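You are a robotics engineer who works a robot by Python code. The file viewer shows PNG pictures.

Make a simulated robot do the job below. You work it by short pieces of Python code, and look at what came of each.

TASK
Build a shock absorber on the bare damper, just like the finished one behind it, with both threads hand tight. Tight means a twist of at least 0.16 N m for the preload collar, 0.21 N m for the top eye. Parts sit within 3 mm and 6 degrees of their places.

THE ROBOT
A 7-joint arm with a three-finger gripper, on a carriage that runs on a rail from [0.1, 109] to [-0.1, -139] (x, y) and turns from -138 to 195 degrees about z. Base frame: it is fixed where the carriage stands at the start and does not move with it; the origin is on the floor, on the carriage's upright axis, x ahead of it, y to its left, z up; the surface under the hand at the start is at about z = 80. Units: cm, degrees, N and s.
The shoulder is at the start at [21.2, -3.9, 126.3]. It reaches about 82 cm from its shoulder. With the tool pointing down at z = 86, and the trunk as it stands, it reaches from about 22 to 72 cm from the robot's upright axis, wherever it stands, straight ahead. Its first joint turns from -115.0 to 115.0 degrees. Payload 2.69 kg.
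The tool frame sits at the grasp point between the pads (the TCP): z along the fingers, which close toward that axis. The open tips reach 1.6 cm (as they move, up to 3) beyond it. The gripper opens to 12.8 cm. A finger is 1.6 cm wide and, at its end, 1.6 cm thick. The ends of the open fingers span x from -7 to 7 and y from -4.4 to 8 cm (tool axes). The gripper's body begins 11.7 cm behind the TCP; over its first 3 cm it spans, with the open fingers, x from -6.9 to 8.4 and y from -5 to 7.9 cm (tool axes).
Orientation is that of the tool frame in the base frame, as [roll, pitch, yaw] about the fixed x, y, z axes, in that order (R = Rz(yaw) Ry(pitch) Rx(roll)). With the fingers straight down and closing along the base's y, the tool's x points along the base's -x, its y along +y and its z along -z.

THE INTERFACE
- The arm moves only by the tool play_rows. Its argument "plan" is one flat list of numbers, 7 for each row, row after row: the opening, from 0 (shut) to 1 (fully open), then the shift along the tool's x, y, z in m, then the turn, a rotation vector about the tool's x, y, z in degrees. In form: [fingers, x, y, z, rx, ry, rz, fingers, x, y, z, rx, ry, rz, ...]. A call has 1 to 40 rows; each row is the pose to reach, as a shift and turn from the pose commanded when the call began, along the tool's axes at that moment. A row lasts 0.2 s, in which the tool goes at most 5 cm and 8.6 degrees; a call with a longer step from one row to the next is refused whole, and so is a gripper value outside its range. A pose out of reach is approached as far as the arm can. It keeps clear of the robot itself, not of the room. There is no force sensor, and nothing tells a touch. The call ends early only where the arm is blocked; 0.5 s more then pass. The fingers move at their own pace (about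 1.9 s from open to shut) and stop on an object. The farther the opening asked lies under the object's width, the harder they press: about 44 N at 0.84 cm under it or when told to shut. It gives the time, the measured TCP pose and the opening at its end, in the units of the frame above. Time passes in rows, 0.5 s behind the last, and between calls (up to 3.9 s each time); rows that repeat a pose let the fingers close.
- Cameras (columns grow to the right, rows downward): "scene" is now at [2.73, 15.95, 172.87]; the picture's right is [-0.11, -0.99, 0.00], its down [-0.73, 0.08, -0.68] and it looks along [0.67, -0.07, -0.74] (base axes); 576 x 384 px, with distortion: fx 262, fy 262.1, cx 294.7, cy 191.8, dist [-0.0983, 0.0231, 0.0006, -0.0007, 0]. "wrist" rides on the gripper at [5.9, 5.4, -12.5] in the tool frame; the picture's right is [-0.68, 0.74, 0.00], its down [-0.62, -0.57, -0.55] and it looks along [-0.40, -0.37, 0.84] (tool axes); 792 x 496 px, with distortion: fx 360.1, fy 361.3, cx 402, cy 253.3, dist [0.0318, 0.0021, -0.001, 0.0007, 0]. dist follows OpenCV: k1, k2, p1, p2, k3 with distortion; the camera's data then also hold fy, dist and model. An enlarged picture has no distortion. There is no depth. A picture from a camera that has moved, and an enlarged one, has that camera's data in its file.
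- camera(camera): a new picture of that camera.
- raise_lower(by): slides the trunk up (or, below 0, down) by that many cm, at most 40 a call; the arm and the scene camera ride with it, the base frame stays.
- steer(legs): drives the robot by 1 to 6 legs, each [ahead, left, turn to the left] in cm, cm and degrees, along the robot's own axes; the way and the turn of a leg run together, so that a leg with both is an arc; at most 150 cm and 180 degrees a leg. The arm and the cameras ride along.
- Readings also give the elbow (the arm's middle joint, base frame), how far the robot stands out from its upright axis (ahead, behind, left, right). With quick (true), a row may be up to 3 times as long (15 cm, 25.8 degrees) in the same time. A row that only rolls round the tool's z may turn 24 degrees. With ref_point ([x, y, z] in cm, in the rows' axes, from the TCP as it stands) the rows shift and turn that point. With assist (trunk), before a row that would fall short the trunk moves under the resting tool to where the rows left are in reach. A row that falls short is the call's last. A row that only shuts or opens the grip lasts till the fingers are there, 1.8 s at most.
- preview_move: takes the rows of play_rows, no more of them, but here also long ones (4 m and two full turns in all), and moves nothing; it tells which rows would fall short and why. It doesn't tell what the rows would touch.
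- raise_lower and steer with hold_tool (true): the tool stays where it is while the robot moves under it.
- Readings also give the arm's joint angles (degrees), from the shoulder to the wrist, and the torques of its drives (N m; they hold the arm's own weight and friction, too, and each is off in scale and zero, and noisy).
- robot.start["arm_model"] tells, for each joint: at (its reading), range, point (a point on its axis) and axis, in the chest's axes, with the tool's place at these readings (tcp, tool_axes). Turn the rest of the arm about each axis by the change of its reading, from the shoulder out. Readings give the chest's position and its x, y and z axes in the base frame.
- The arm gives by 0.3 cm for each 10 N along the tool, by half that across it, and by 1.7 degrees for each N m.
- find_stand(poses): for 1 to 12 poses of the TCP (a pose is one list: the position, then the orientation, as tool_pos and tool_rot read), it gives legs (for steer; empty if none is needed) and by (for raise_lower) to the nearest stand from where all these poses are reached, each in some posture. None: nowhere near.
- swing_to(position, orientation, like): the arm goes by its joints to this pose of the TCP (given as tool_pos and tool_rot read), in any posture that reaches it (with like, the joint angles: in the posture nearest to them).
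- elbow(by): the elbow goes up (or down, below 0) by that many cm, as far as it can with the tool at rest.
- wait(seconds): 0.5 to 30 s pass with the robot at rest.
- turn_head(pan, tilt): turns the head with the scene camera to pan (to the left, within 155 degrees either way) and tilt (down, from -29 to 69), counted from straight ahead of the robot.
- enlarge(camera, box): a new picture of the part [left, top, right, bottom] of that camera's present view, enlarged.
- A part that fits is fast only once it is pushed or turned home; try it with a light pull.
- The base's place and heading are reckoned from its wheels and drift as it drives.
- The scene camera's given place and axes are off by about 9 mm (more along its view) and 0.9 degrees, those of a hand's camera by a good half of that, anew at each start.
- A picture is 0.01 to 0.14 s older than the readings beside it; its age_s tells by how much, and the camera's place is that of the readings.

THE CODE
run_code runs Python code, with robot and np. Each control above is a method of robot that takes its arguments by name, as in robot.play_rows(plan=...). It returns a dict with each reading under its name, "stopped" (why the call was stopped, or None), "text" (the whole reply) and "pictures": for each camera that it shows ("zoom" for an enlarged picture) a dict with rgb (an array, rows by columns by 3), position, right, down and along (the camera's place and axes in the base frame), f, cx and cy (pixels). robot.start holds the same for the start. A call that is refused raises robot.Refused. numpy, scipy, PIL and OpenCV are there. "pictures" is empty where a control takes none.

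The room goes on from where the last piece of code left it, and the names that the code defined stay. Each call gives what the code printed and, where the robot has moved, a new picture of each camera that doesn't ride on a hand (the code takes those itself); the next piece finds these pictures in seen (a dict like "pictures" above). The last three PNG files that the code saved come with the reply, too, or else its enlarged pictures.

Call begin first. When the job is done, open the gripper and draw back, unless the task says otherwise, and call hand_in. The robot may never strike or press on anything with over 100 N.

Request:
begin()

```text
The code runs in /workdir/runs/start0.
t: 0.0
tool_pos: [49.17, -3.39, 127.53]
tool_rot: [180.0, 0.1, -180.0]
grip_width: 12.8
joint angles: [14.3, -15.2, 1.9, 99.9, -28.0, 93.6, -27.1]
joint torques: [0.76, -1.14, -8.39, -4.78, 0.08, -0.06, -0.11]
elbow: [25.7, -3.68, 157.18]
trunk travel left (down, up): [-90.0, 9.0]
robot x, y, heading: [-0.19, -0.05, -0.1]
stands out: [57.2, 21.8, 130.0, 160.0]
chest position: [-0.02, -0.04, 128.26]
chest axes: [[1.0, 0.0, 0.0], [0.0, 1.0, 0.0], [0.0, 0.0, 1.0]]
head pan, tilt: [-6.1, 47.5]
at 0 s; pictures: scene
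```

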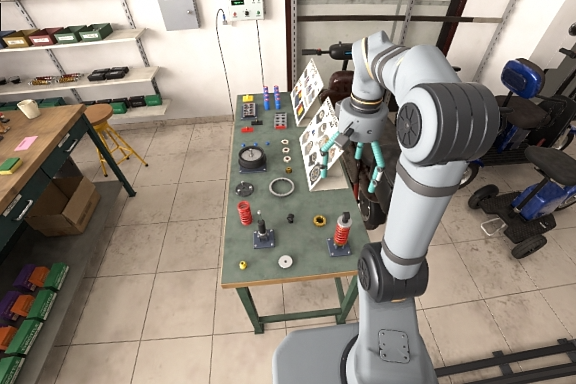

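```python
from PIL import Image
import cv2, json
print({k:v for k,v in robot.start.items() if k not in('pictures','text')})
def save(p,name):
    Image.fromarray(np.asarray(p['rgb']).astype('uint8')).save(name)
r=robot.camera(camera='wrist'); W0=r['pictures']['wrist']; save(W0,'w0.png')
print({k:v for k,v in W0.items() if k!='rgb'})
r=robot.enlarge(camera='scene',box=[215,175,375,285]); Z0=r['pictures']['zoom']; save(Z0,'z0.png')
print({k:v for k,v in Z0.items() if k!='rgb'}, Z0['rgb'].shape)
r=robot.enlarge(camera='scene',box=[215,55,385,200]); save(r['pictures']['zoom'],'z1.png')
```

```text
{'stopped': None, 't': 0.0, 'tool_pos': [49.17, -3.39, 127.53], 'tool_rot': [180.0, 0.1, -180.0], 'grip_width': 12.8, 'joint angles': [14.3, -15.2, 1.9, 99.9, -28.0, 93.6, -27.1], 'joint torques': [0.76, -1.14, -8.39, -4.78, 0.08, -0.06, -0.11], 'elbow': [25.7, -3.68, 157.18], 'trunk travel left (down, up)': [-90.0, 9.0], 'robot x, y, heading': [-0.19, -0.05, -0.1], 'stands out': [57.2, 21.8, 130.0, 160.0], 'chest position': [-0.02, -0.04, 128.26], 'chest axes': [[1.0, 0.0, 0.0], [0.0, 1.0, 0.0], [0.0, 0.0, 1.0]], 'head pan, tilt': [-6.1, 47.5], 'arm_model': {'at': [14.32, -15.21, 1.86, 99.86, -28.01, 93.58, -27.13], 'range': [[-112.0, 112.0], [-135.0, 135.0], [-18.0, 155.0], [2.0, 147.0], [-164.0, 164.0], [-164.0, 164.0], [-172.0, 172.0]], 'point': [[6.0, 0.0, -10.0], [21.21, -3.88, -2.0], [21.21, -3.88, 0.0], [25.65, -3.81, 28.59], [33.67, -3.69, 30.51], [49.19, -3.45, 27.29], [49.19, -3.45, 20.29]], 'axis': [[0.0, 0.0, -1.0], [0.0, 0.0, -1.0], [-0.0155, 0.9999, 0.0], [-0.0155, 0.9999, 0.0], [0.979, 0.0152, -0.2032], [0.3952, 0.7707, -0.4998], [0.0002, 0.0004, -1.0]], 'slides': [False, False, False, False, False, False, False], 'tcp': [49.19, -3.44, -0.71], 'tool_axes': [[-1.0,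 0.0003, -0.0002], [0.0003, 1.0, 0.0004], [0.0002, 0.0004, -1.0]]}}
{'position': array([ 43.36,   2.  , 140.07]), 'right': array([6.768e-01, 7.361e-01, 1.000e-04]), 'down': array([ 0.6154, -0.5659,  0.5487]), 'along': array([ 0.404 , -0.3713, -0.8361]), 'f': 360.1, 'cx': 402.0, 'cy': 253.3, 'fy': 361.3, 'dist': array([ 0.0318,  0.0021, -0.001 ,  0.0007,  0.    ]), 'model': 'radial', 'age_s': 0.044}
{'position': array([  2.73,  15.95, 172.87]), 'right': array([-0.1055, -0.9944,  0.    ]), 'down': array([-0.733 ,  0.0778, -0.6757]), 'along': array([ 0.672 , -0.0713, -0.7371]), 'f': 897.0, 'cx': 286.6, 'cy': 58.0, 'age_s': 0.035} (384, 576, 3)
at 0 s; pictures: w0.png, z0.png, z1.png
```

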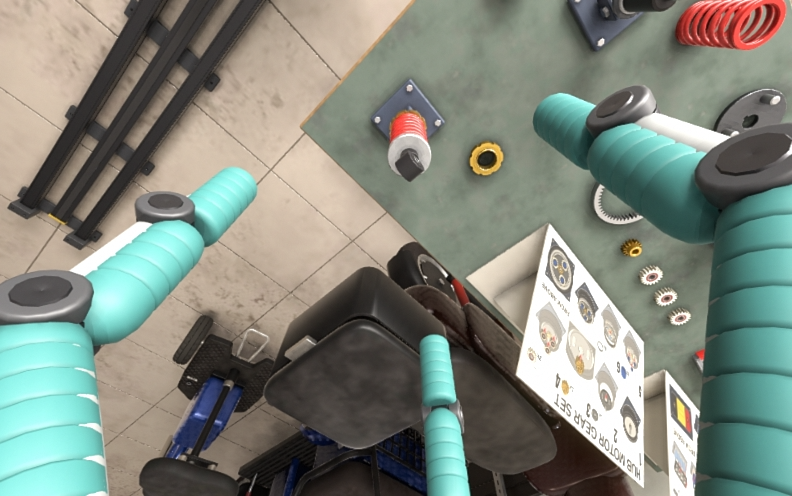

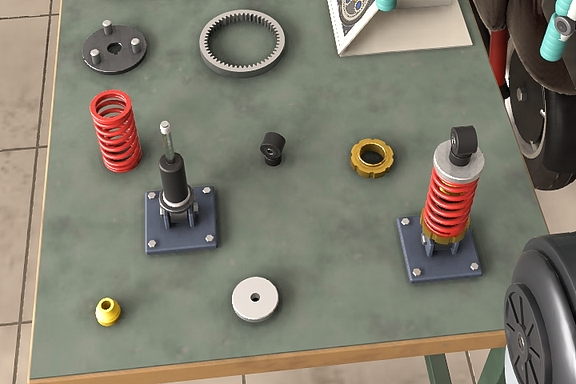

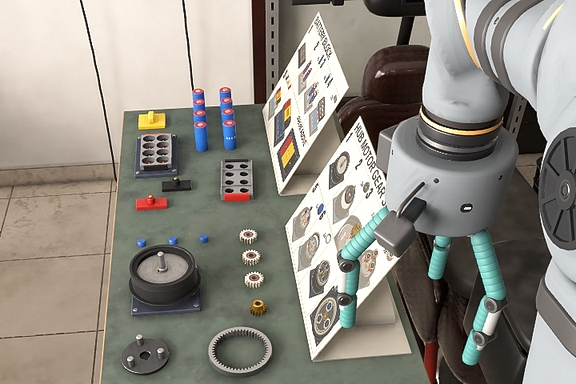

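```python
r=robot.enlarge(camera='scene',box=[300,200,390,264]); save(r['pictures']['zoom'],'z0.png')
r=robot.enlarge(camera='scene',box=[220,193,316,257]); save(r['pictures']['zoom'],'z1.png')
r=robot.enlarge(camera='wrist',box=[350,70,530,190]); save(r['pictures']['zoom'],'z2.png')
```

```text
at 0 s; pictures: z0.png, z1.png, z2.png
```

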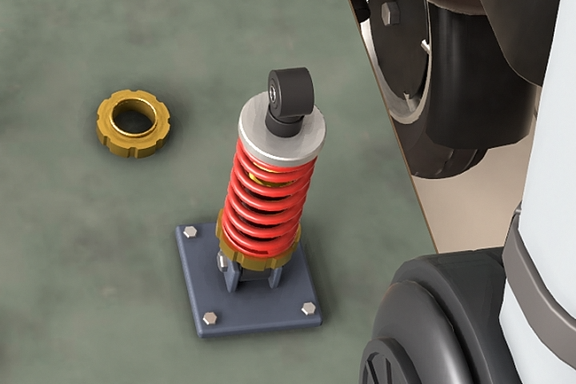

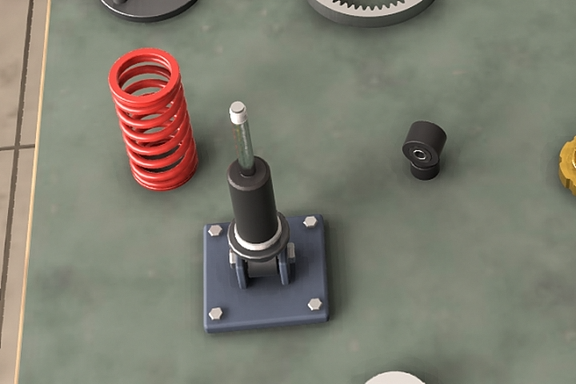

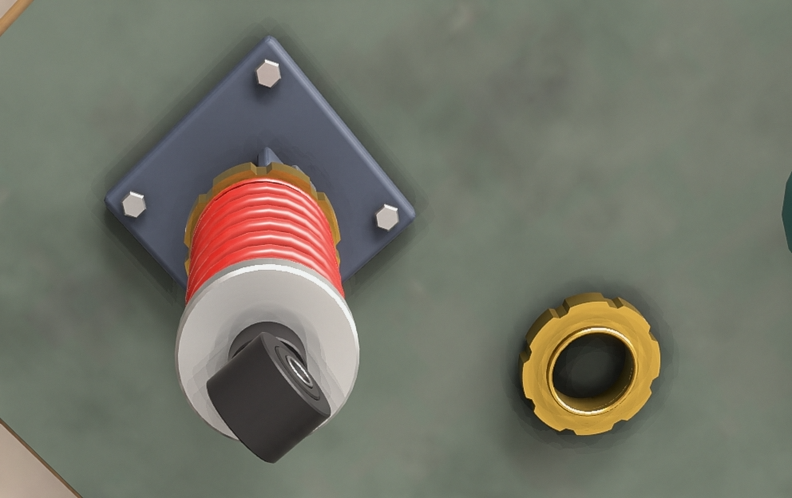

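```python
from scipy.spatial.transform import Rotation as Rot
np.set_printoptions(precision=2,suppress=True,linewidth=160)
def Kof(p):
    return np.array([[p['f'],0,p['cx']],[0,p.get('fy',p['f']),p['cy']],[0,0,1.]])
def Rc(p):
    M=np.array([p['right'],p['down'],p['along']],float).T
    u,s,vt=np.linalg.svd(M); return u@vt
def ray(p,u,v):
    d=p.get('dist',None)
    n=cv2.undistortPoints(np.array([[[u,v]]],float),Kof(p),None if d is None else np.array(d,float))[0,0]
    w=Rc(p)@np.array([n[0],n[1],1.]); return np.array(p['position'],float),w/np.linalg.norm(w)
def onz(p,u,v,z):
    o,w=ray(p,u,v); return o+w*(z-o[2])/w[2]
def proj(p,X):
    X=np.atleast_2d(np.array(X,float)); c=(X-np.array(p['position']))@Rc(p)
    d=p.get('dist',None)
    uv,_=cv2.projectPoints(c,np.zeros(3),np.zeros(3),Kof(p),None if d is None else np.array(d,float))
    return uv[:,0,:]
def tri(obs):
    A=np.zeros((3,3));b=np.zeros(3)
    rs=[ray(*o) for o in obs]
    for o,w in rs:
        M=np.eye(3)-np.outer(w,w);A+=M;b+=M@o
    X=np.linalg.solve(A,b)
    return X,[round(float(np.linalg.norm(np.cross(X-o,w))),2) for o,w in rs]
for n,(u,v),z in [('spring',(120,155),80),('damperbase',(181,219),81),('eye',(272,160),80),('collar',(372,160),81),('sample',(440,248),81),('bump',(108,314),81),('seat',(255,298),81),('corner',(30,380),80),('corner2',(503,333),80)]:
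    print(n,onz(Z0,u,v,z))
print(tri([(Z0,371,153),(W0,487,158)]))
print(tri([(Z0,417,272),(W0,410.8,86.8)]))
print(tri([(Z0,474,266),(W0,380.5,116.5)]))
print(tri([(Z0,461,130),(W0,410,167)]))
```

```text
spring [72.92 29.91 80.  ]
damperbase [61.9  22.34 81.  ]
eye [70.09 10.67 80.  ]
collar [68.03 -1.78 81.  ]
sample [54.77 -7.52 81.  ]
bump [50.52 30.66 81.  ]
seat [50.73 14.4  81.  ]
corner [44.35 38.8  80.  ]
corner2 [ 44.21 -12.31  80.  ]
(array([65.42, -0.8 , 86.16]), [0.05, 0.05])
(array([50.41, -3.21, 84.15]), [0.34, 0.34])
(array([50.29, -9.32, 84.45]), [0.55, 0.55])
(array([ 53.03,  -5.9 , 105.72]), [0.08, 0.08])
at 0 s; pictures: none, as the robot has not moved
```

```python
def Rrpy(r): return Rot.from_euler('xyz',r,degrees=True).as_matrix()
def Rdown(yaw):  # tool straight down; yaw=0 is the start orientation, + is CCW seen from above
    return Rot.from_euler('z',yaw,degrees=True).as_matrix()@np.diag([-1.,1,-1])
S={'r':robot.start,'g':1.0}
def upd(r):
    S['r']=r; return r
def pose():
    r=S['r']; return np.array(r['tool_pos'],float),Rrpy(r['tool_rot'])
def yawof(R): 
    return np.degrees(np.arctan2(-R[0,1],R[1,1]))
def show(r=None):
    r=r or S['r']; R=Rrpy(r['tool_rot'])
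    print('t',r['t'],'pos',r['tool_pos'],'rot',r['tool_rot'],'yaw %.1f'%yawof(R),'grip',r['grip_width'],'stop',r['stopped'],'\n   q',r['joint angles'],'tau',r['joint torques'])
r=upd(robot.steer(legs=[[0,15,0]])); print(r['text'])
r=robot.camera(camera='wrist'); W1=r['pictures']['wrist']; save(W1,'w0.png'); print(r.keys())
```

```text
t: 2.0
tool_pos: [49.08, 11.37, 127.61]
tool_rot: [180.0, 0.1, -180.0]
grip_width: 12.8
joint angles: [14.3, -15.2, 1.9, 99.9, -28.0, 93.6, -27.1]
joint torques: [0.76, -1.08, -8.19, -4.77, 0.2, -0.04, -0.16]
elbow: [25.75, 11.03, 157.04]
trunk travel left (down, up): [-90.0, 9.0]
robot x, y, heading: [-0.02, 15.01, 0.1]
stands out: [57.2, 21.8, 115.1, 174.9]
chest position: [0.11, 14.87, 128.31]
chest axes: [[1.0, 0.0, 0.0], [0.0, 1.0, 0.0007], [0.0, -0.0007, 1.0]]
head pan, tilt: [-6.1, 47.5]
dict_keys(['stopped', 'text', 'taken', 'pictures'])
at 2 s; pictures: scene, w0.png
```

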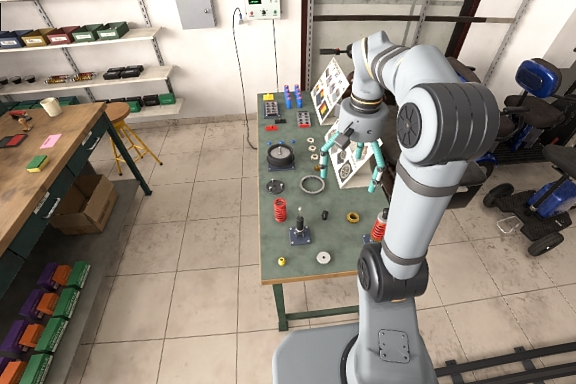

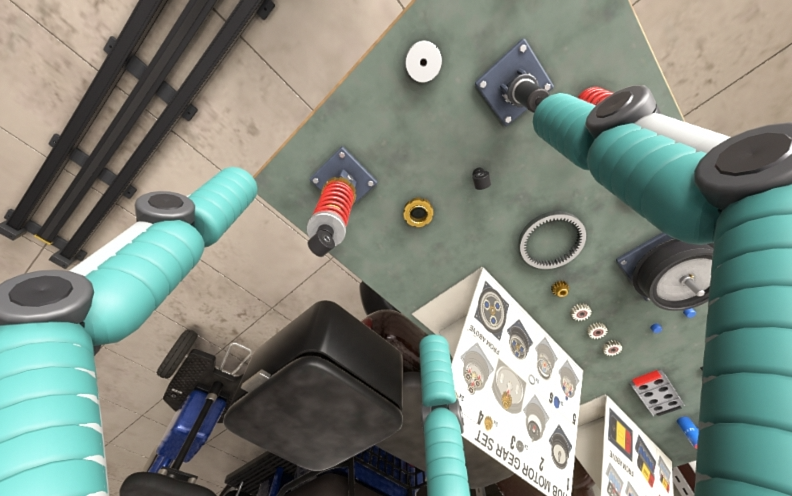

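```python
from scipy.spatial.transform import Slerp
def sync():
    S['p'],S['R']=pose()
sync()
def mkplan(way):
    p0,R0=S['p'],S['R']; plan=[]
    for g,p,R in way:
        d=R0.T@(np.array(p,float)-p0)/100
        rv=Rot.from_matrix(R0.T@R).as_rotvec(degrees=True)
        plan+= [float(g)]+[float(x) for x in d]+[float(x) for x in rv]
    return plan
def play(way,**kw):
    for i in range(0,len(way),40):
        w=way[i:i+40]
        r=upd(robot.play_rows(plan=mkplan(w),**kw))
        S['g']=w[-1][0]
        if r['stopped']:
            print('STOPPED',r['text']); sync(); return r
        S['p'],S['R']=np.array(w[-1][1],float),w[-1][2]
    return r
def path(p0,R0,p1,R1,g,sp=3.0,sr=7.0):
    p1=np.array(p1,float)
    rv=Rot.from_matrix(R0.T@R1).as_rotvec(degrees=True)
    n=int(max(1,np.ceil(np.linalg.norm(p1-p0)/sp),np.ceil(np.linalg.norm(rv)/sr)))
    return [(g,p0+(p1-p0)*k/n,R0@Rot.from_rotvec(rv*k/n,degrees=True).as_matrix()) for k in range(1,n+1)]
def go(p=None,R=None,g=None,sp=3.0,sr=7.0,hold=1,**kw):
    if p is None:p=S['p']
    if R is None:R=S['R']
    if np.isscalar(R):R=Rdown(R)
    if g is None:g=S['g']
    w=path(S['p'],S['R'],p,R,g,sp,sr); w+= [w[-1]]*hold
    return play(w,**kw)
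def prev(p,R):
    if np.isscalar(R):R=Rdown(R)
    w=path(S['p'],S['R'],p,R,S['g'],10,20)
    print(robot.preview_move(plan=mkplan(w))['text'])
PICS={}
def wpic(name,fn=None,box=None):
    if box is None: p=robot.camera(camera='wrist')['pictures']['wrist']
    else: p=robot.enlarge(camera='wrist',box=[int(b) for b in box])['pictures']['zoom']
    p=dict(p); p['tool']=pose(); PICS[name]=p
    if fn is not False: save(p,fn or name+'.png')
    return p
def spic(name,box,fn=None):
    p=dict(robot.enlarge(camera='scene',box=[int(b) for b in box])['pictures']['zoom']); PICS[name]=p; save(p,fn or name+'.png'); return p
print(tri([(W0,487,158),(W1,418.5,213)]))
print(tri([(W0,410.8,86.8),(W1,343.3,153.5)]))
print(tri([(W0,410,167),(W1,321,243)]))
prev([58,20,118],0)
prev([58,20,118],90)
prev([58,20,118],-90)
```

```text
(array([67.1 , -0.96, 81.88]), [0.09, 0.09])
(array([50.79, -3.13, 81.22]), [0.1, 0.1])
(array([ 54.05,  -6.77, 101.51]), [0.16, 0.16])
every row is in reach
every row is in reach
every row is in reach
at 2 s; pictures: scene
```

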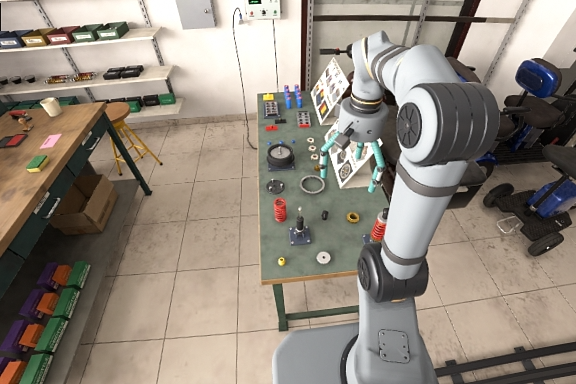

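```python
go([54,22,112],0);show(); wpic('a0')
go([58,14,112],90);show(); wpic('a1')
go([62,16,112],-90);show(); wpic('a2')
```

```text
t 4.0 pos [54.02, 22.1, 111.92] rot [180.0, 0.1, -180.0] yaw 0.0 grip 12.8 stop None 
   q [2.2, -15.7, 22.2, 111.8, -14.2, 53.6, -0.7] tau [0.27, -1.51, -11.75, -3.82, 0.14, -0.17, -0.09]
t 7.0 pos [58.0, 14.13, 112.0] rot [179.8, -0.2, -89.8] yaw 90.2 grip 12.8 stop None 
   q [18.7, -25.2, 29.2, 99.0, -16.4, 60.9, -100.2] tau [0.95, -1.29, -13.15, -4.27, 0.05, -0.02, -0.13]
t 12.5 pos [62.09, 16.18, 111.98] rot [-179.9, 0.0, 89.7] yaw -90.3 grip 12.8 stop None 
   q [-5.2, 5.5, 34.5, 89.2, -18.0, 66.1, 72.1] tau [0.44, -0.87, -14.26, -4.29, -0.02, -0.21, -0.1]
at 12 s; pictures: scene, a0.png, a1.png, a2.png
```

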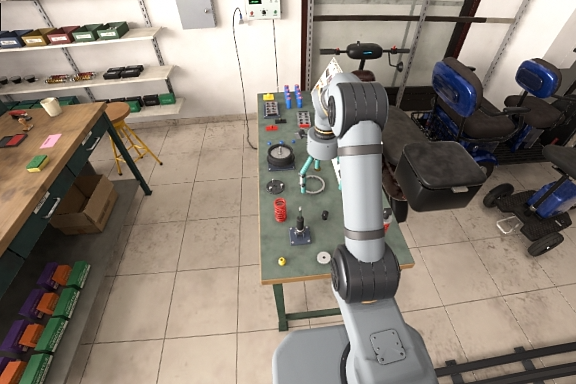

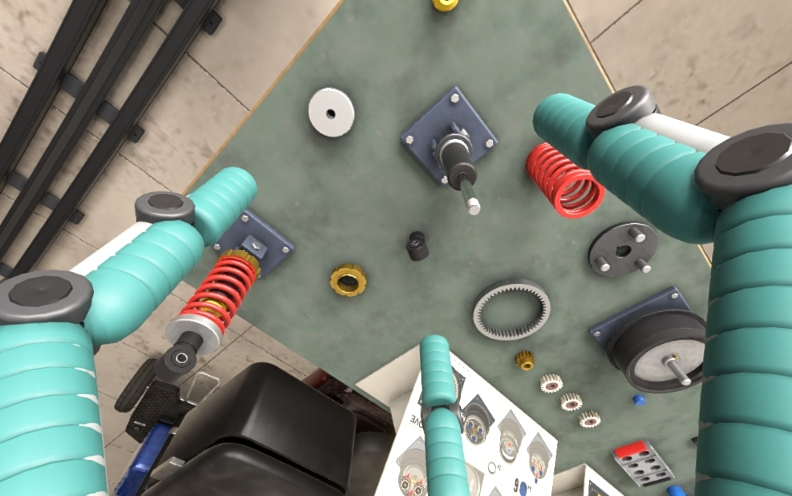

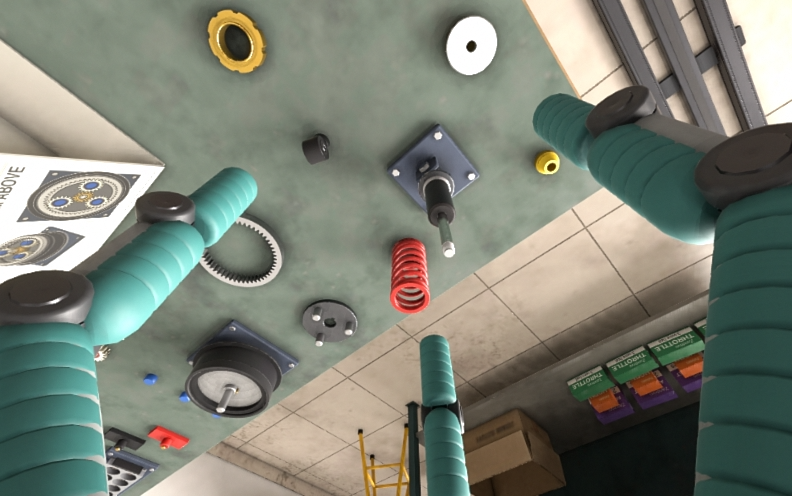

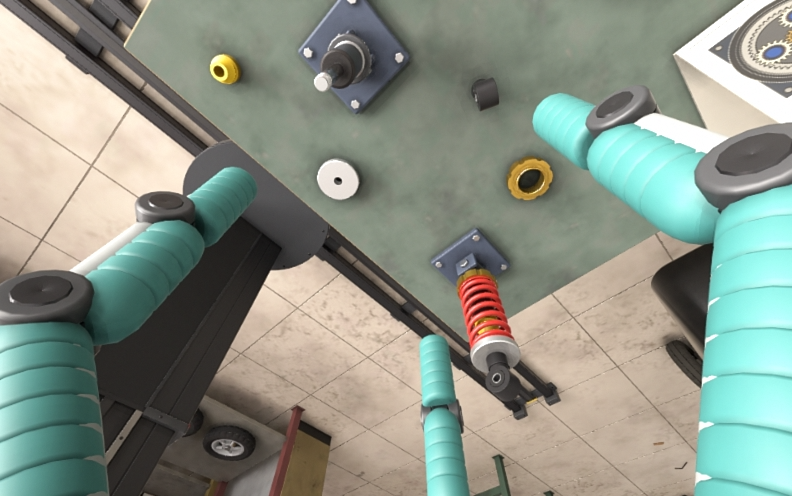

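```python
wpic('z0',box=[350,220,630,410]); wpic('z1',box=[190,0,420,144]); wpic('z2',box=[420,60,620,210])
```

```text
at 12 s; pictures: z0.png, z1.png, z2.png
```

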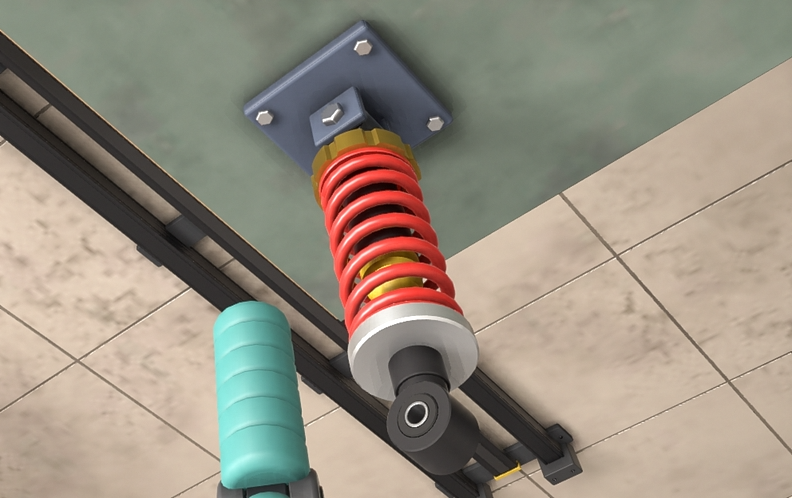

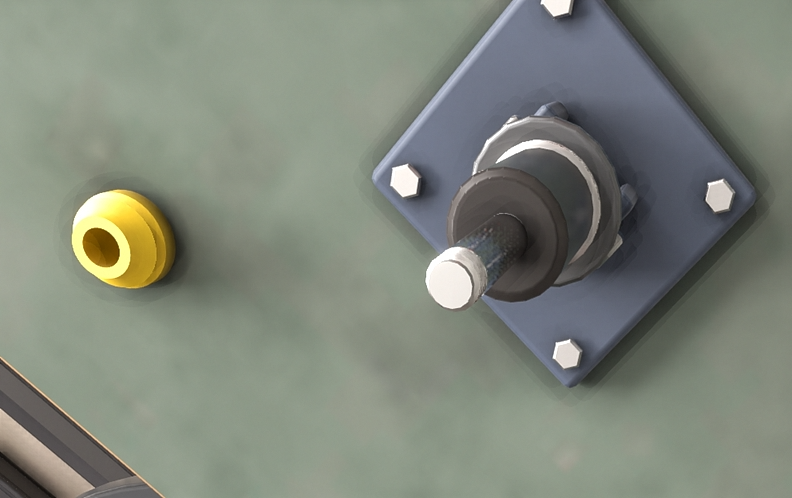

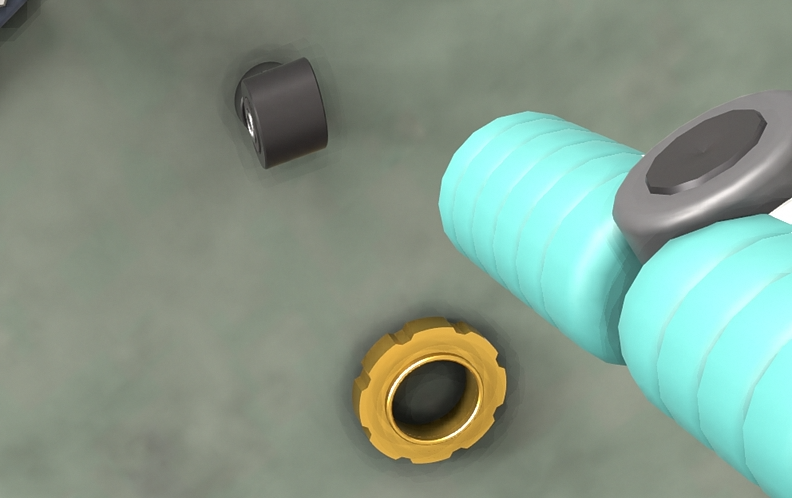

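```python
W0=dict(W0);W1=dict(W1)
W0['tool']=(np.array([49.17,-3.39,127.53]),Rrpy([180,0.1,-180])); W1['tool']=(np.array([49.08,11.37,127.61]),Rrpy([180,0.1,-180]))
PICS['W1']=W1
for n in ['W1','a0','a1','a2']:
    p=PICS[n]; tp,tR=p['tool']
    print(n,tR.T@(p['position']-tp), (tR.T@Rc(p)).T.ravel().round(4).tolist())
def blob(p,u,v,r=7,mode='bright'):
    im=p['rgb'].astype(float); u0,v0=int(round(u)),int(round(v))
    if u0-r<0 or v0-r<0 or u0+r+1>im.shape[1] or v0+r+1>im.shape[0]: return None
    s=im[v0-r:v0+r+1,u0-r:u0+r+1]
    a=s[...,0] if mode=='bright' else 255-s[...,1]
    th=(np.percentile(a,20)+a.max())/2
    m=(a>th).astype('uint8'); n,l=cv2.connectedComponents(m)
    yy,xx=np.mgrid[-r:r+1,-r:r+1]
    best=min(range(1,n),key=lambda k:np.hypot(xx[l==k],yy[l==k]).min())
    mm=cv2.dilate((l==best).astype('uint8'),np.ones((3,3)))>0
    w=np.clip((a-th)/(a.max()-th)+0.5,0,1)*mm
    return u0+(w*xx).sum()/w.sum(), v0+(w*yy).sum()/w.sum()
raw={'D1':{'a0':(454.5,98),'a1':(472,176),'a2':(308,52),'W1':(522,48)},
'D2':{'a0':(409,140),'a1':(438,135),'a2':(355,104),'W1':(484,85)},
'D3':{'a1':(396,173),'a2':(399,57),'W1':(509,119)},
'D4':{'a0':(490,143),'W1':(548,82)},
'tip':{'a0':(474,209),'a1':(449,252),'a2':(321,84)},
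'S1':{'a0':(244,218),'a2':(439,262),'W1':(343,153)},
'S4':{'a0':(285,249),'a2':(475,237),'W1':(370,184)},
'S3':{'a2':(504,266)},
}
OBS=[]
for k,d in raw.items():
    if len(d)<2: continue
    for n,(u,v) in d.items():
        b=blob(PICS[n],u,v,r=10 if k=='tip' else 6)
        if k=='tip': b=(u,v)
        OBS.append((k,n,b[0],b[1]))
for n,(u,v) in {'a0':(331,113.5),'a1':(471.5,46.5),'a2':(338,181),'W1':(423,62)}.items():
    b=blob(PICS[n],u,v,r=7,mode='dark'); OBS.append(('seat',n,b[0],b[1]))
for k in sorted(set(o[0] for o in OBS)):
    print(k,tri([(PICS[n],u,v) for kk,n,u,v in OBS if kk==k]))
```

```text
W1 [  5.74   5.4  -12.5 ] [-0.6771, 0.7359, 0.0007, -0.6167, -0.5669, -0.5461, -0.4015, -0.3702, 0.8377]
a0 [  5.8    5.44 -12.52] [-0.6761, 0.7368, 0.0021, -0.6169, -0.5646, -0.5483, -0.4028, -0.372, 0.8363]
a1 [  5.96   5.3  -12.62] [-0.6746, 0.7382, -0.0021, -0.6156, -0.5641, -0.5502, -0.4073, -0.3699, 0.835]
a2 [  5.98   5.4  -12.39] [-0.6772, 0.7358, 0.0012, -0.615, -0.5651, -0.5499, -0.4039, -0.3732, 0.8352]
D1 (array([57.74, 26.52, 81.27]), [0.11, 0.26, 0.19, 0.09])
D2 (array([57.69, 19.78, 81.21]), [0.12, 0.25, 0.16, 0.08])
D3 (array([64.43, 19.71, 81.21]), [0.2, 0.16, 0.11])
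D4 (array([64.42, 26.56, 81.54]), [0.03, 0.03])
S1 (array([50.62, -3.48, 81.18]), [0.04, 0.1, 0.07])
S4 (array([57.35, -3.53, 81.19]), [0.06, 0.07, 0.06])
seat (array([49.48, 15.09, 81.17]), [0.12, 0.26, 0.16, 0.12])
tip (array([61.06, 23.08, 99.14]), [0.15, 0.19, 0.18])
at 12 s; pictures: none, as the robot has not moved
```

```python
def campose(p,yaw): 
    R=Rdown(yaw); return np.array(p)+R@np.array([5.9,5.4,-12.5]), R@np.array([-0.4,-0.37,0.84])
for nm,p,yw in [('b0',[62,28,108],-90),('b1',[61,28,108],-45),('b2',[55,27,108],0),('b3',[55,22,108],45),('b4',[56,17,108],90),('b5',[61,15,108],135)]:
    go(p,yw,hold=2); show(); wpic(nm,False)
def sheet(names,fn,cols=2,sc=1.0):
    ims=[np.asarray(PICS[n]['rgb'] if isinstance(n,str) else n) for n in names]
    while len(ims)%cols: ims.append(np.zeros_like(ims[0]))
    im=np.vstack([np.hstack(ims[i:i+cols]) for i in range(0,len(ims),cols)])
    if sc!=1: im=cv2.resize(im,None,fx=sc,fy=sc,interpolation=cv2.INTER_AREA)
    Image.fromarray(im.astype('uint8')).save(fn)
sheet(['b0','b1','b2','b3','b4','b5'],'s.png')
```

```text
t 14.0 pos [62.1, 28.13, 107.98] rot [-179.9, 0.0, 90.1] yaw -89.9 grip 12.8 stop None 
   q [-15.2, 2.7, 41.1, 87.3, -16.3, 60.5, 86.4] tau [0.86, -1.03, -15.36, -4.0, 0.14, -0.18, -0.14]
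t 16.0 pos [60.98, 28.12, 107.93] rot [-179.8, 0.1, 135.1] yaw -44.9 grip 12.8 stop None 
   q [-10.0, -4.8, 39.4, 90.6, -15.9, 58.5, 44.2] tau [0.22, -1.05, -15.07, -3.93, 0.12, -0.19, -0.08]
t 18.2 pos [55.11, 27.16, 107.98] rot [179.9, 0.2, -179.9] yaw 0.1 grip 12.8 stop None 
   q [-4.4, -13.8, 29.8, 109.8, -12.4, 46.8, 6.1] tau [0.49, -1.17, -12.43, -3.73, 0.04, -0.01, -0.07]
t 20.1 pos [55.0, 22.23, 107.99] rot [-180.0, 0.1, -134.8] yaw 45.2 grip 12.8 stop None 
   q [5.7, -20.4, 29.0, 111.4, -11.9, 46.1, -42.6] tau [0.38, -0.79, -12.34, -3.82, -0.04, 0.04, -0.06]
t 22.1 pos [55.93, 17.14, 108.03] rot [179.9, 0.1, -89.7] yaw 90.3 grip 12.8 stop None 
   q [15.3, -25.4, 30.4, 108.7, -12.3, 47.7, -92.7] tau [0.42, -1.04, -13.02, -3.56, -0.07, -0.05, -0.06]
t 24.0 pos [60.92, 15.26, 108.04] rot [179.7, 0.2, -45.0] yaw 135.0 grip 12.8 stop None 
   q [18.7, -26.2, 38.7, 91.9, -15.6, 58.1, -143.1] tau [0.39, -0.78, -14.45, -4.4, -0.04, -0.11, -0.09]
at 24 s; pictures: scene, s.png
```

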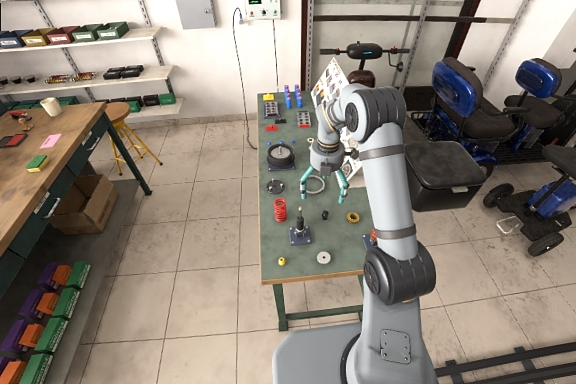

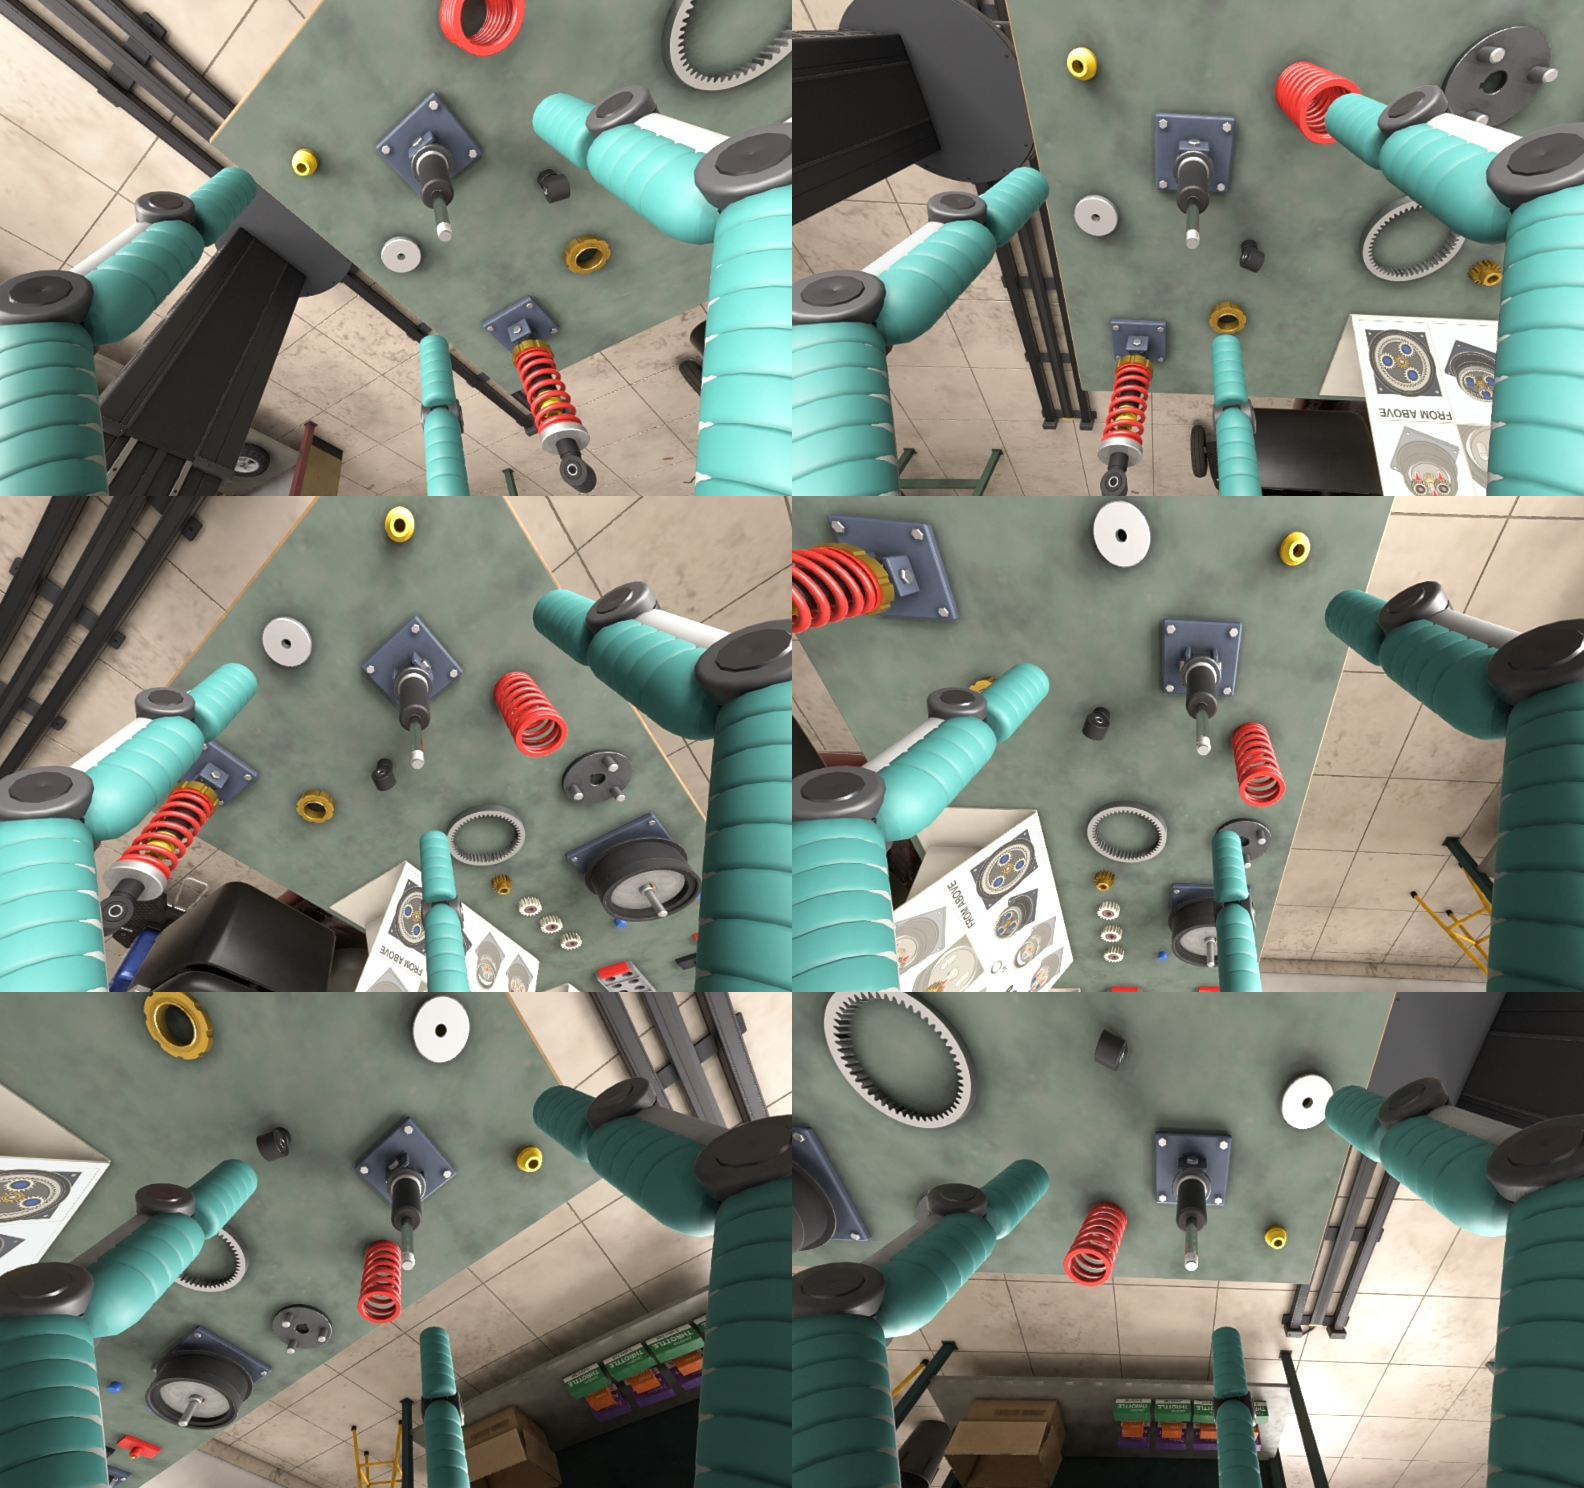

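```python
from scipy.optimize import least_squares
P0={k:tri([(PICS[n],u,v) for kk,n,u,v in OBS if kk==k])[0] for k in set(o[0] for o in OBS)}
P0['D4'][2]=81.2;P0['S3']=np.array([57.35,-10.2,81.2]);P0['S2']=np.array([50.6,-10.2,81.2])
vis={'b0':'D1 D3 D4 seat S1 S4 S3','b1':'D1 D2 D3 D4 seat S1 S4','b2':'D1 D2 D4 seat S4','b3':'D1 D2 D3 D4 seat S1 S4','b4':'D1 D2 D3 seat','b5':'D1 D2 D3 D4 seat'}
OBS=[o for o in OBS if o[1] not in vis]
OBS.append(('S3','a2')+blob(PICS['a2'],504,266,6))
for n,ks in vis.items():
    for k in ks.split():
        u,v=proj(PICS[n],P0[k])[0]
        md='dark' if k=='seat' else 'bright'
        b=blob(PICS[n],u,v,r=8,mode=md); b=blob(PICS[n],b[0],b[1],r=8 if k=='seat' else 6,mode=md)
        OBS.append((k,n,b[0],b[1]))
OBS=[o for o in OBS if o[0]!='tip']
keys=sorted(set(o[0] for o in OBS))
CAM_T=np.array([5.9,5.4,-12.5])
def corr(p,x,src='cam'):
    q=dict(p)
    if src=='cam': R=Rc(p); t=np.array(p['position'])
    else:
        tp,tR=p['tool']; R=tR@CAM_R; t=tp+tR@CAM_T
    q['position']=t+R@x[:3]; R2=R@Rot.from_rotvec(x[3:6],degrees=True).as_matrix()
    q['right'],q['down'],q['along']=R2.T
    return q
names=sorted(set(o[1] for o in OBS))
CAM_R=Rot.from_matrix([PICS[n]['tool'][1].T@Rc(PICS[n]) for n in names]).mean().as_matrix()
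CAM_T=np.mean([PICS[n]['tool'][1].T@(PICS[n]['position']-PICS[n]['tool'][0]) for n in names],0); print(CAM_T)
def res(x,src):
    cs={n:corr(PICS[n],x,src) for n in names}; out=[]
    for k,n,u,v in OBS:
        i=keys.index(k); out+=list(proj(cs[n],x[6+3*i:9+3*i])[0]-[u,v])
    return np.r_[out,x[:3]/0.5*0.3,x[3:6]/0.5*0.3]
for src in ['tool','cam']:
    s=least_squares(res,np.r_[np.zeros(6),np.concatenate([P0[k] for k in keys])],args=(src,),loss='soft_l1',f_scale=0.7)
    print(src,s.x[:6],np.sqrt(np.mean(s.fun**2)))
    for i,k in enumerate(keys): print(k,s.x[6+3*i:9+3*i])
    f=s.fun[:-6].reshape(-1,2)
    for n in names: print(n,[(o[0],f[j].round(1).tolist()) for j,o in enumerate(OBS) if o[1]==n])
```

```text
[  5.89   5.42 -12.55]
tool [-0.38  0.5  -0.58  0.08  0.26 -0.13] 0.5569588640062223
D1 [57.64 26.4  82.09]
D2 [57.61 19.67 82.08]
D3 [64.37 19.62 82.05]
D4 [64.33 26.4  82.22]
S1 [50.56 -3.63 81.94]
S3 [ 57.41 -10.52  81.97]
S4 [57.3  -3.74 81.76]
seat [49.41 14.95 81.96]
W1 [('D1', [0.2, -0.1]), ('D2', [0.3, -0.2]), ('D3', [0.1, -0.2]), ('D4', [0.1, 0.4]), ('S1', [0.3, -0.1]), ('S4', [0.2, -0.2]), ('seat', [0.1, -0.3])]
a0 [('D1', [-0.1, -0.1]), ('D2', [-0.2, -0.1]), ('D4', [0.0, 0.0]), ('S1', [-0.1, 0.3]), ('S4', [-0.2, -0.2]), ('seat', [-0.3, 0.1])]
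a1 [('D1', [0.2, 0.9]), ('D2', [0.2, 1.2]), ('D3', [0.3, 1.0]), ('seat', [0.1, 1.2])]
a2 [('D1', [-0.2, 0.3]), ('D2', [-0.2, 0.5]), ('D3', [-0.1, 0.5]), ('S1', [-0.1, 0.0]), ('S4', [0.1, -0.3]), ('seat', [-0.2, 0.1]), ('S3', [0.3, -0.3])]
b0 [('D1', [-0.0, 0.3]), ('D3', [-0.4, 0.4]), ('D4', [-0.3, 0.7]), ('seat', [-0.4, -0.1]), ('S1', [-0.5, -0.3]), ('S4', [-0.2, -0.1]), ('S3', [-0.4, 0.3])]
b1 [('D1', [1.6, -0.0]), ('D2', [1.4, 0.1]), ('D3', [1.6, -0.2]), ('D4', [1.6, -0.2]), ('seat', [1.8, 0.7]), ('S1', [1.4, 0.2]), ('S4', [1.9, 0.2])]
b2 [('D1', [-0.9, -0.3]), ('D2', [-0.8, -0.4]), ('D4', [-0.3, -0.3]), ('seat', [-1.3, -0.1]), ('S4', [-0.6, 1.0])]
b3 [('D1', [0.4, -0.1]), ('D2', [0.2, -0.2]), ('D3', [0.2, -0.2]), ('D4', [0.6, 0.1]), ('seat', [0.3, -0.6]), ('S1', [-0.1, -0.2]), ('S4', [0.3, -0.4])]
b4 [('D1', [-0.5, 0.1]), ('D2', [-0.3, 0.1]), ('D3', [-0.3, -0.1]), ('seat', [-0.1, 0.2])]
b5 [('D1', [-0.2, -0.7]), ('D2', [-0.2, -0.7]), ('D3', [-0.3, -0.8]), ('D4', [0.0, -0.3]), ('seat', [-0.6, -1.1])]
cam [-0.29  0.17  0.3   0.17  0.07  0.23] 0.3572317041457578
D1 [57.75 26.33 81.54]
D2 [57.68 19.66 81.48]
D3 [64.37 19.56 81.56]
D4 [64.42 26.26 81.57]
S1 [50.5  -3.41 81.36]
S3 [57.27 -9.85 81.82]
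S4 [57.15 -3.51 81.27]
seat [49.52 15.04 81.41]
W1 [('D1', [0.0, -0.2]), ('D2', [0.2, -0.4]), ('D3', [0.1, -0.2]), ('D4', [-0.2, 0.4]), ('S1', [0.2, -0.2]), ('S4', [0.1, -0.4]), ('seat', [0.1, -0.5])]
a0 [('D1', [-0.1, -0.0]), ('D2', [-0.1, -0.1]), ('D4', [-0.1, 0.3]), ('S1', [-0.5, 0.1]), ('S4', [-0.8, -0.3]), ('seat', [-0.3, -0.1])]
a1 [('D1', [-0.5, -0.2]), ('D2', [-0.4, -0.1]), ('D3', [-0.3, -0.1]), ('seat', [-0.3, 0.0])]
a2 [('D1', [0.1, -0.3]), ('D2', [0.3, -0.0]), ('D3', [0.5, 0.1]), ('S1', [0.5, 0.3]), ('S4', [0.5, 0.1]), ('seat', [0.1, 0.0]), ('S3', [0.3, -0.2])]
b0 [('D1', [-0.2, -0.2]), ('D3', [-0.3, -0.1]), ('D4', [-0.2, -0.3]), ('seat', [-0.4, -0.3]), ('S1', [-0.1, -0.5]), ('S4', [-0.0, -0.3]), ('S3', [-0.3, 0.2])]
b1 [('D1', [-0.7, -0.1]), ('D2', [-0.6, -0.0]), ('D3', [-0.4, 0.0]), ('D4', [-0.5, -0.3]), ('seat', [-0.2, 0.8]), ('S1', [-0.2, 0.5]), ('S4', [0.0, 0.6])]
b2 [('D1', [-0.2, 1.0]), ('D2', [0.2, 0.5]), ('D4', [0.1, 0.8]), ('seat', [0.1, 1.0]), ('S4', [0.2, 1.2])]
b3 [('D1', [0.6, -0.1]), ('D2', [0.5, -0.2]), ('D3', [0.4, 0.1]), ('D4', [0.6, 0.0]), ('seat', [0.7, -0.4]), ('S1', [0.4, -0.0]), ('S4', [0.6, -0.4])]
b4 [('D1', [-0.4, 0.2]), ('D2', [-0.3, 0.1]), ('D3', [-0.4, 0.3]), ('seat', [-0.1, 0.0])]
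b5 [('D1', [0.3, -0.1]), ('D2', [0.3, -0.0]), ('D3', [0.3, 0.0]), ('D4', [0.4, -0.2]), ('seat', [-0.1, -0.2])]
at 24 s; pictures: none, as the robot has not moved
```

```python
def Rtilt(yaw,tilt):
    # tool tilted so the camera looks more level; yaw as in Rdown
    R=Rdown(yaw); a=R@np.array([-0.4,-0.37,0]); a/=np.linalg.norm(a)
    ax=np.cross([0,0,-1.],a)
    return Rot.from_rotvec(ax*tilt,degrees=True).as_matrix()@R
def zoomat(name,X,w=150,fn=None):
    p=robot.camera(camera='wrist')['pictures']['wrist']; u,v=proj(p,X)[0]; h=w*496/792
    l=np.clip(u-w/2,0,792-w); t=np.clip(v-h/2,0,496-h)
    return wpic(name,fn,box=[l,t,l+w,t+h])
go([54,15,114],45); go([52,14,114],-45)
prev([50,10,106],Rtilt(-35,35))
go([50,10,110],Rtilt(-35,35),hold=2); show()
wpic('c0'); zoomat('c0s',[54,-7,91],w=400)
```

```text
every row is in reach
t 31.9 pos [50.13, 10.27, 110.02] rot [-154.6, 24.7, 150.8] yaw -40.4 grip 12.8 stop None 
   q [-16.9, 3.0, 23.2, 134.9, -73.1, 47.7, 89.9] tau [0.68, -1.2, -10.2, -2.35, -0.4, 0.58, -0.15]
at 32 s; pictures: scene, c0.png, c0s.png
```

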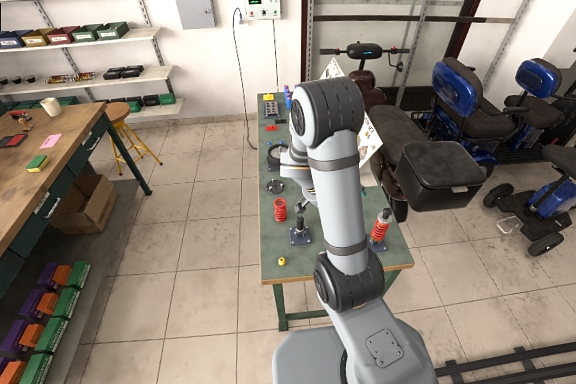

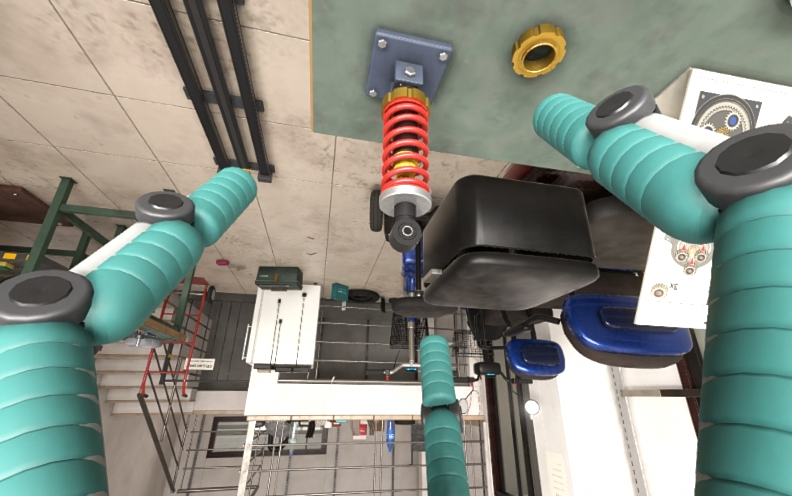

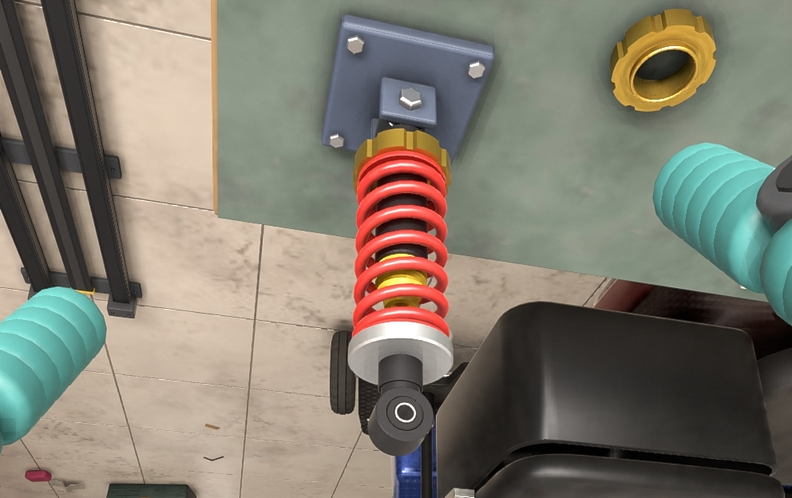

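```python
prev([47,8,98],Rtilt(-28,42))
go([47,8,110],Rtilt(-28,42)); go([47,8,98],hold=2); show()
wpic('c1'); p=zoomat('c1s',[54,-7,91],w=420,fn=False); save({'rgb':p['rgb'][::-1,::-1]},'c1s.png')
p=zoomat('c1t',[54,-7,94],w=170,fn=False); save({'rgb':p['rgb'][::-1,::-1]},'c1t.png')
```

```text
every row is in reach
t 35.6 pos [47.04, 8.05, 98.12] rot [-148.5, 29.4, 160.4] yaw -36.3 grip 12.8 stop None 
   q [32.4, -73.9, 54.5, 125.3, -80.0, 49.0, 123.9] tau [1.08, -1.53, -12.69, 0.17, -0.1, 0.94, -0.07]
at 36 s; pictures: scene, c1.png, c1s.png, c1t.png
```

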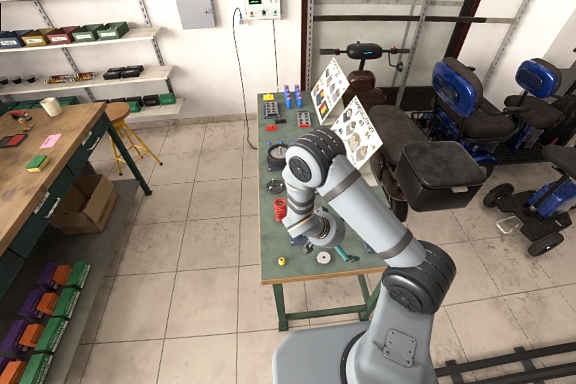

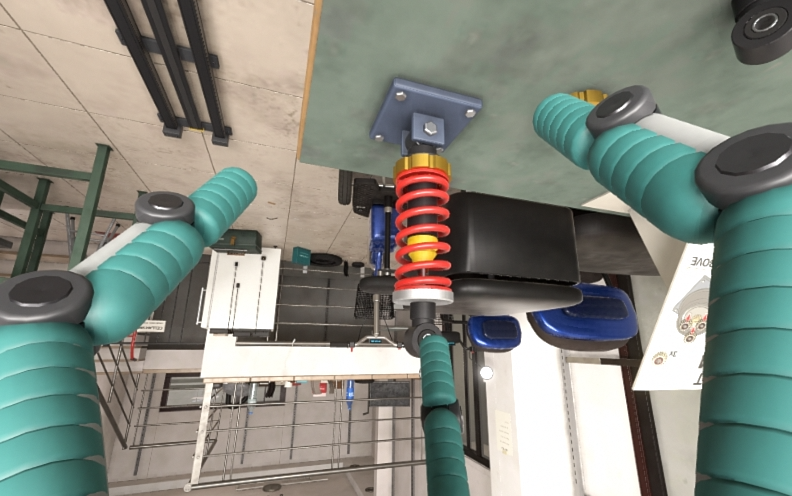

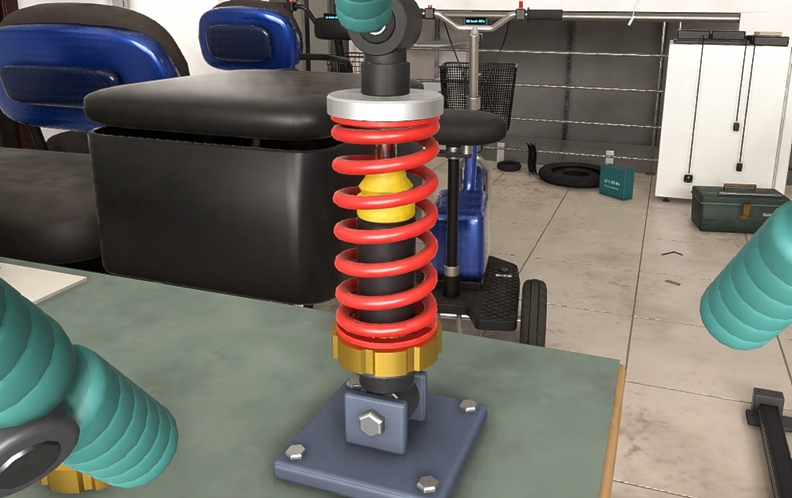

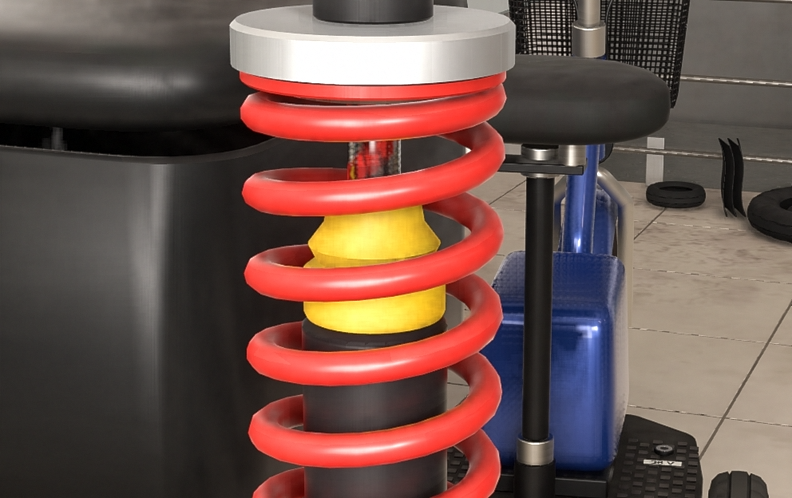

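```python
go([47,8,112]); go([48,24,114],Rtilt(-15,30)); show()
prev([50,38,110],Rtilt(0,40))
prev([50,38,98],Rtilt(0,40))
```

```text
t 38.9 pos [48.16, 24.1, 113.78] rot [-158.3, 21.5, 169.3] yaw -19.0 grip 12.8 stop None 
   q [10.7, -62.1, 20.5, 120.4, -52.8, 65.2, 73.0] tau [0.87, -1.54, -10.84, -3.04, -0.59, 0.19, -0.05]
every row is in reach
every row is in reach
at 39 s; pictures: scene
```

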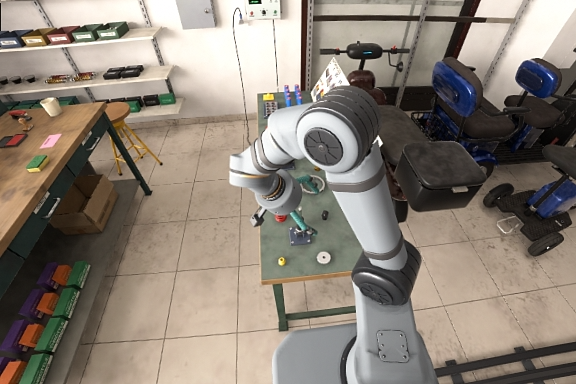

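```python
go([50,38,110],Rtilt(-5,30),hold=2); show(); wpic('c2',False)
go([49,38,97],Rtilt(-5,35),hold=2); show(); wpic('c3')
def flip(p,fn): save({'rgb':p['rgb'][::-1,::-1]},fn)
flip(zoomat('c3s',[61,23,90],w=440,fn=False),'c3s.png')
flip(zoomat('c3t',[61,23,86],w=140,fn=False),'c3t.png')
zoomat('c3u',[61,23,97],w=140,fn=False);zoomat('c3v',[49.5,15,81],w=140,fn=False);zoomat('c3w',[49,31,81],w=140,fn=False);zoomat('c3x',[69,11,82],w=140,fn=False);
```

```text
t 40.5 pos [50.17, 38.14, 110.0] rot [-158.7, 21.4, 179.1] yaw -9.0 grip 12.8 stop None 
   q [-3.1, -56.6, 36.1, 102.3, -52.7, 66.4, 69.7] tau [0.8, -1.54, -13.87, -3.29, -0.62, 0.15, -0.07]
t 42.1 pos [49.15, 38.1, 97.0] rot [-154.5, 25.0, -179.3] yaw -10.7 grip 12.8 stop None 
   q [-1.9, -62.5, 58.9, 99.2, -61.1, 55.2, 94.7] tau [1.01, -1.58, -15.39, -1.79, -0.35, 0.56, -0.07]
at 42 s; pictures: scene, c3.png, c3s.png, c3t.png
```

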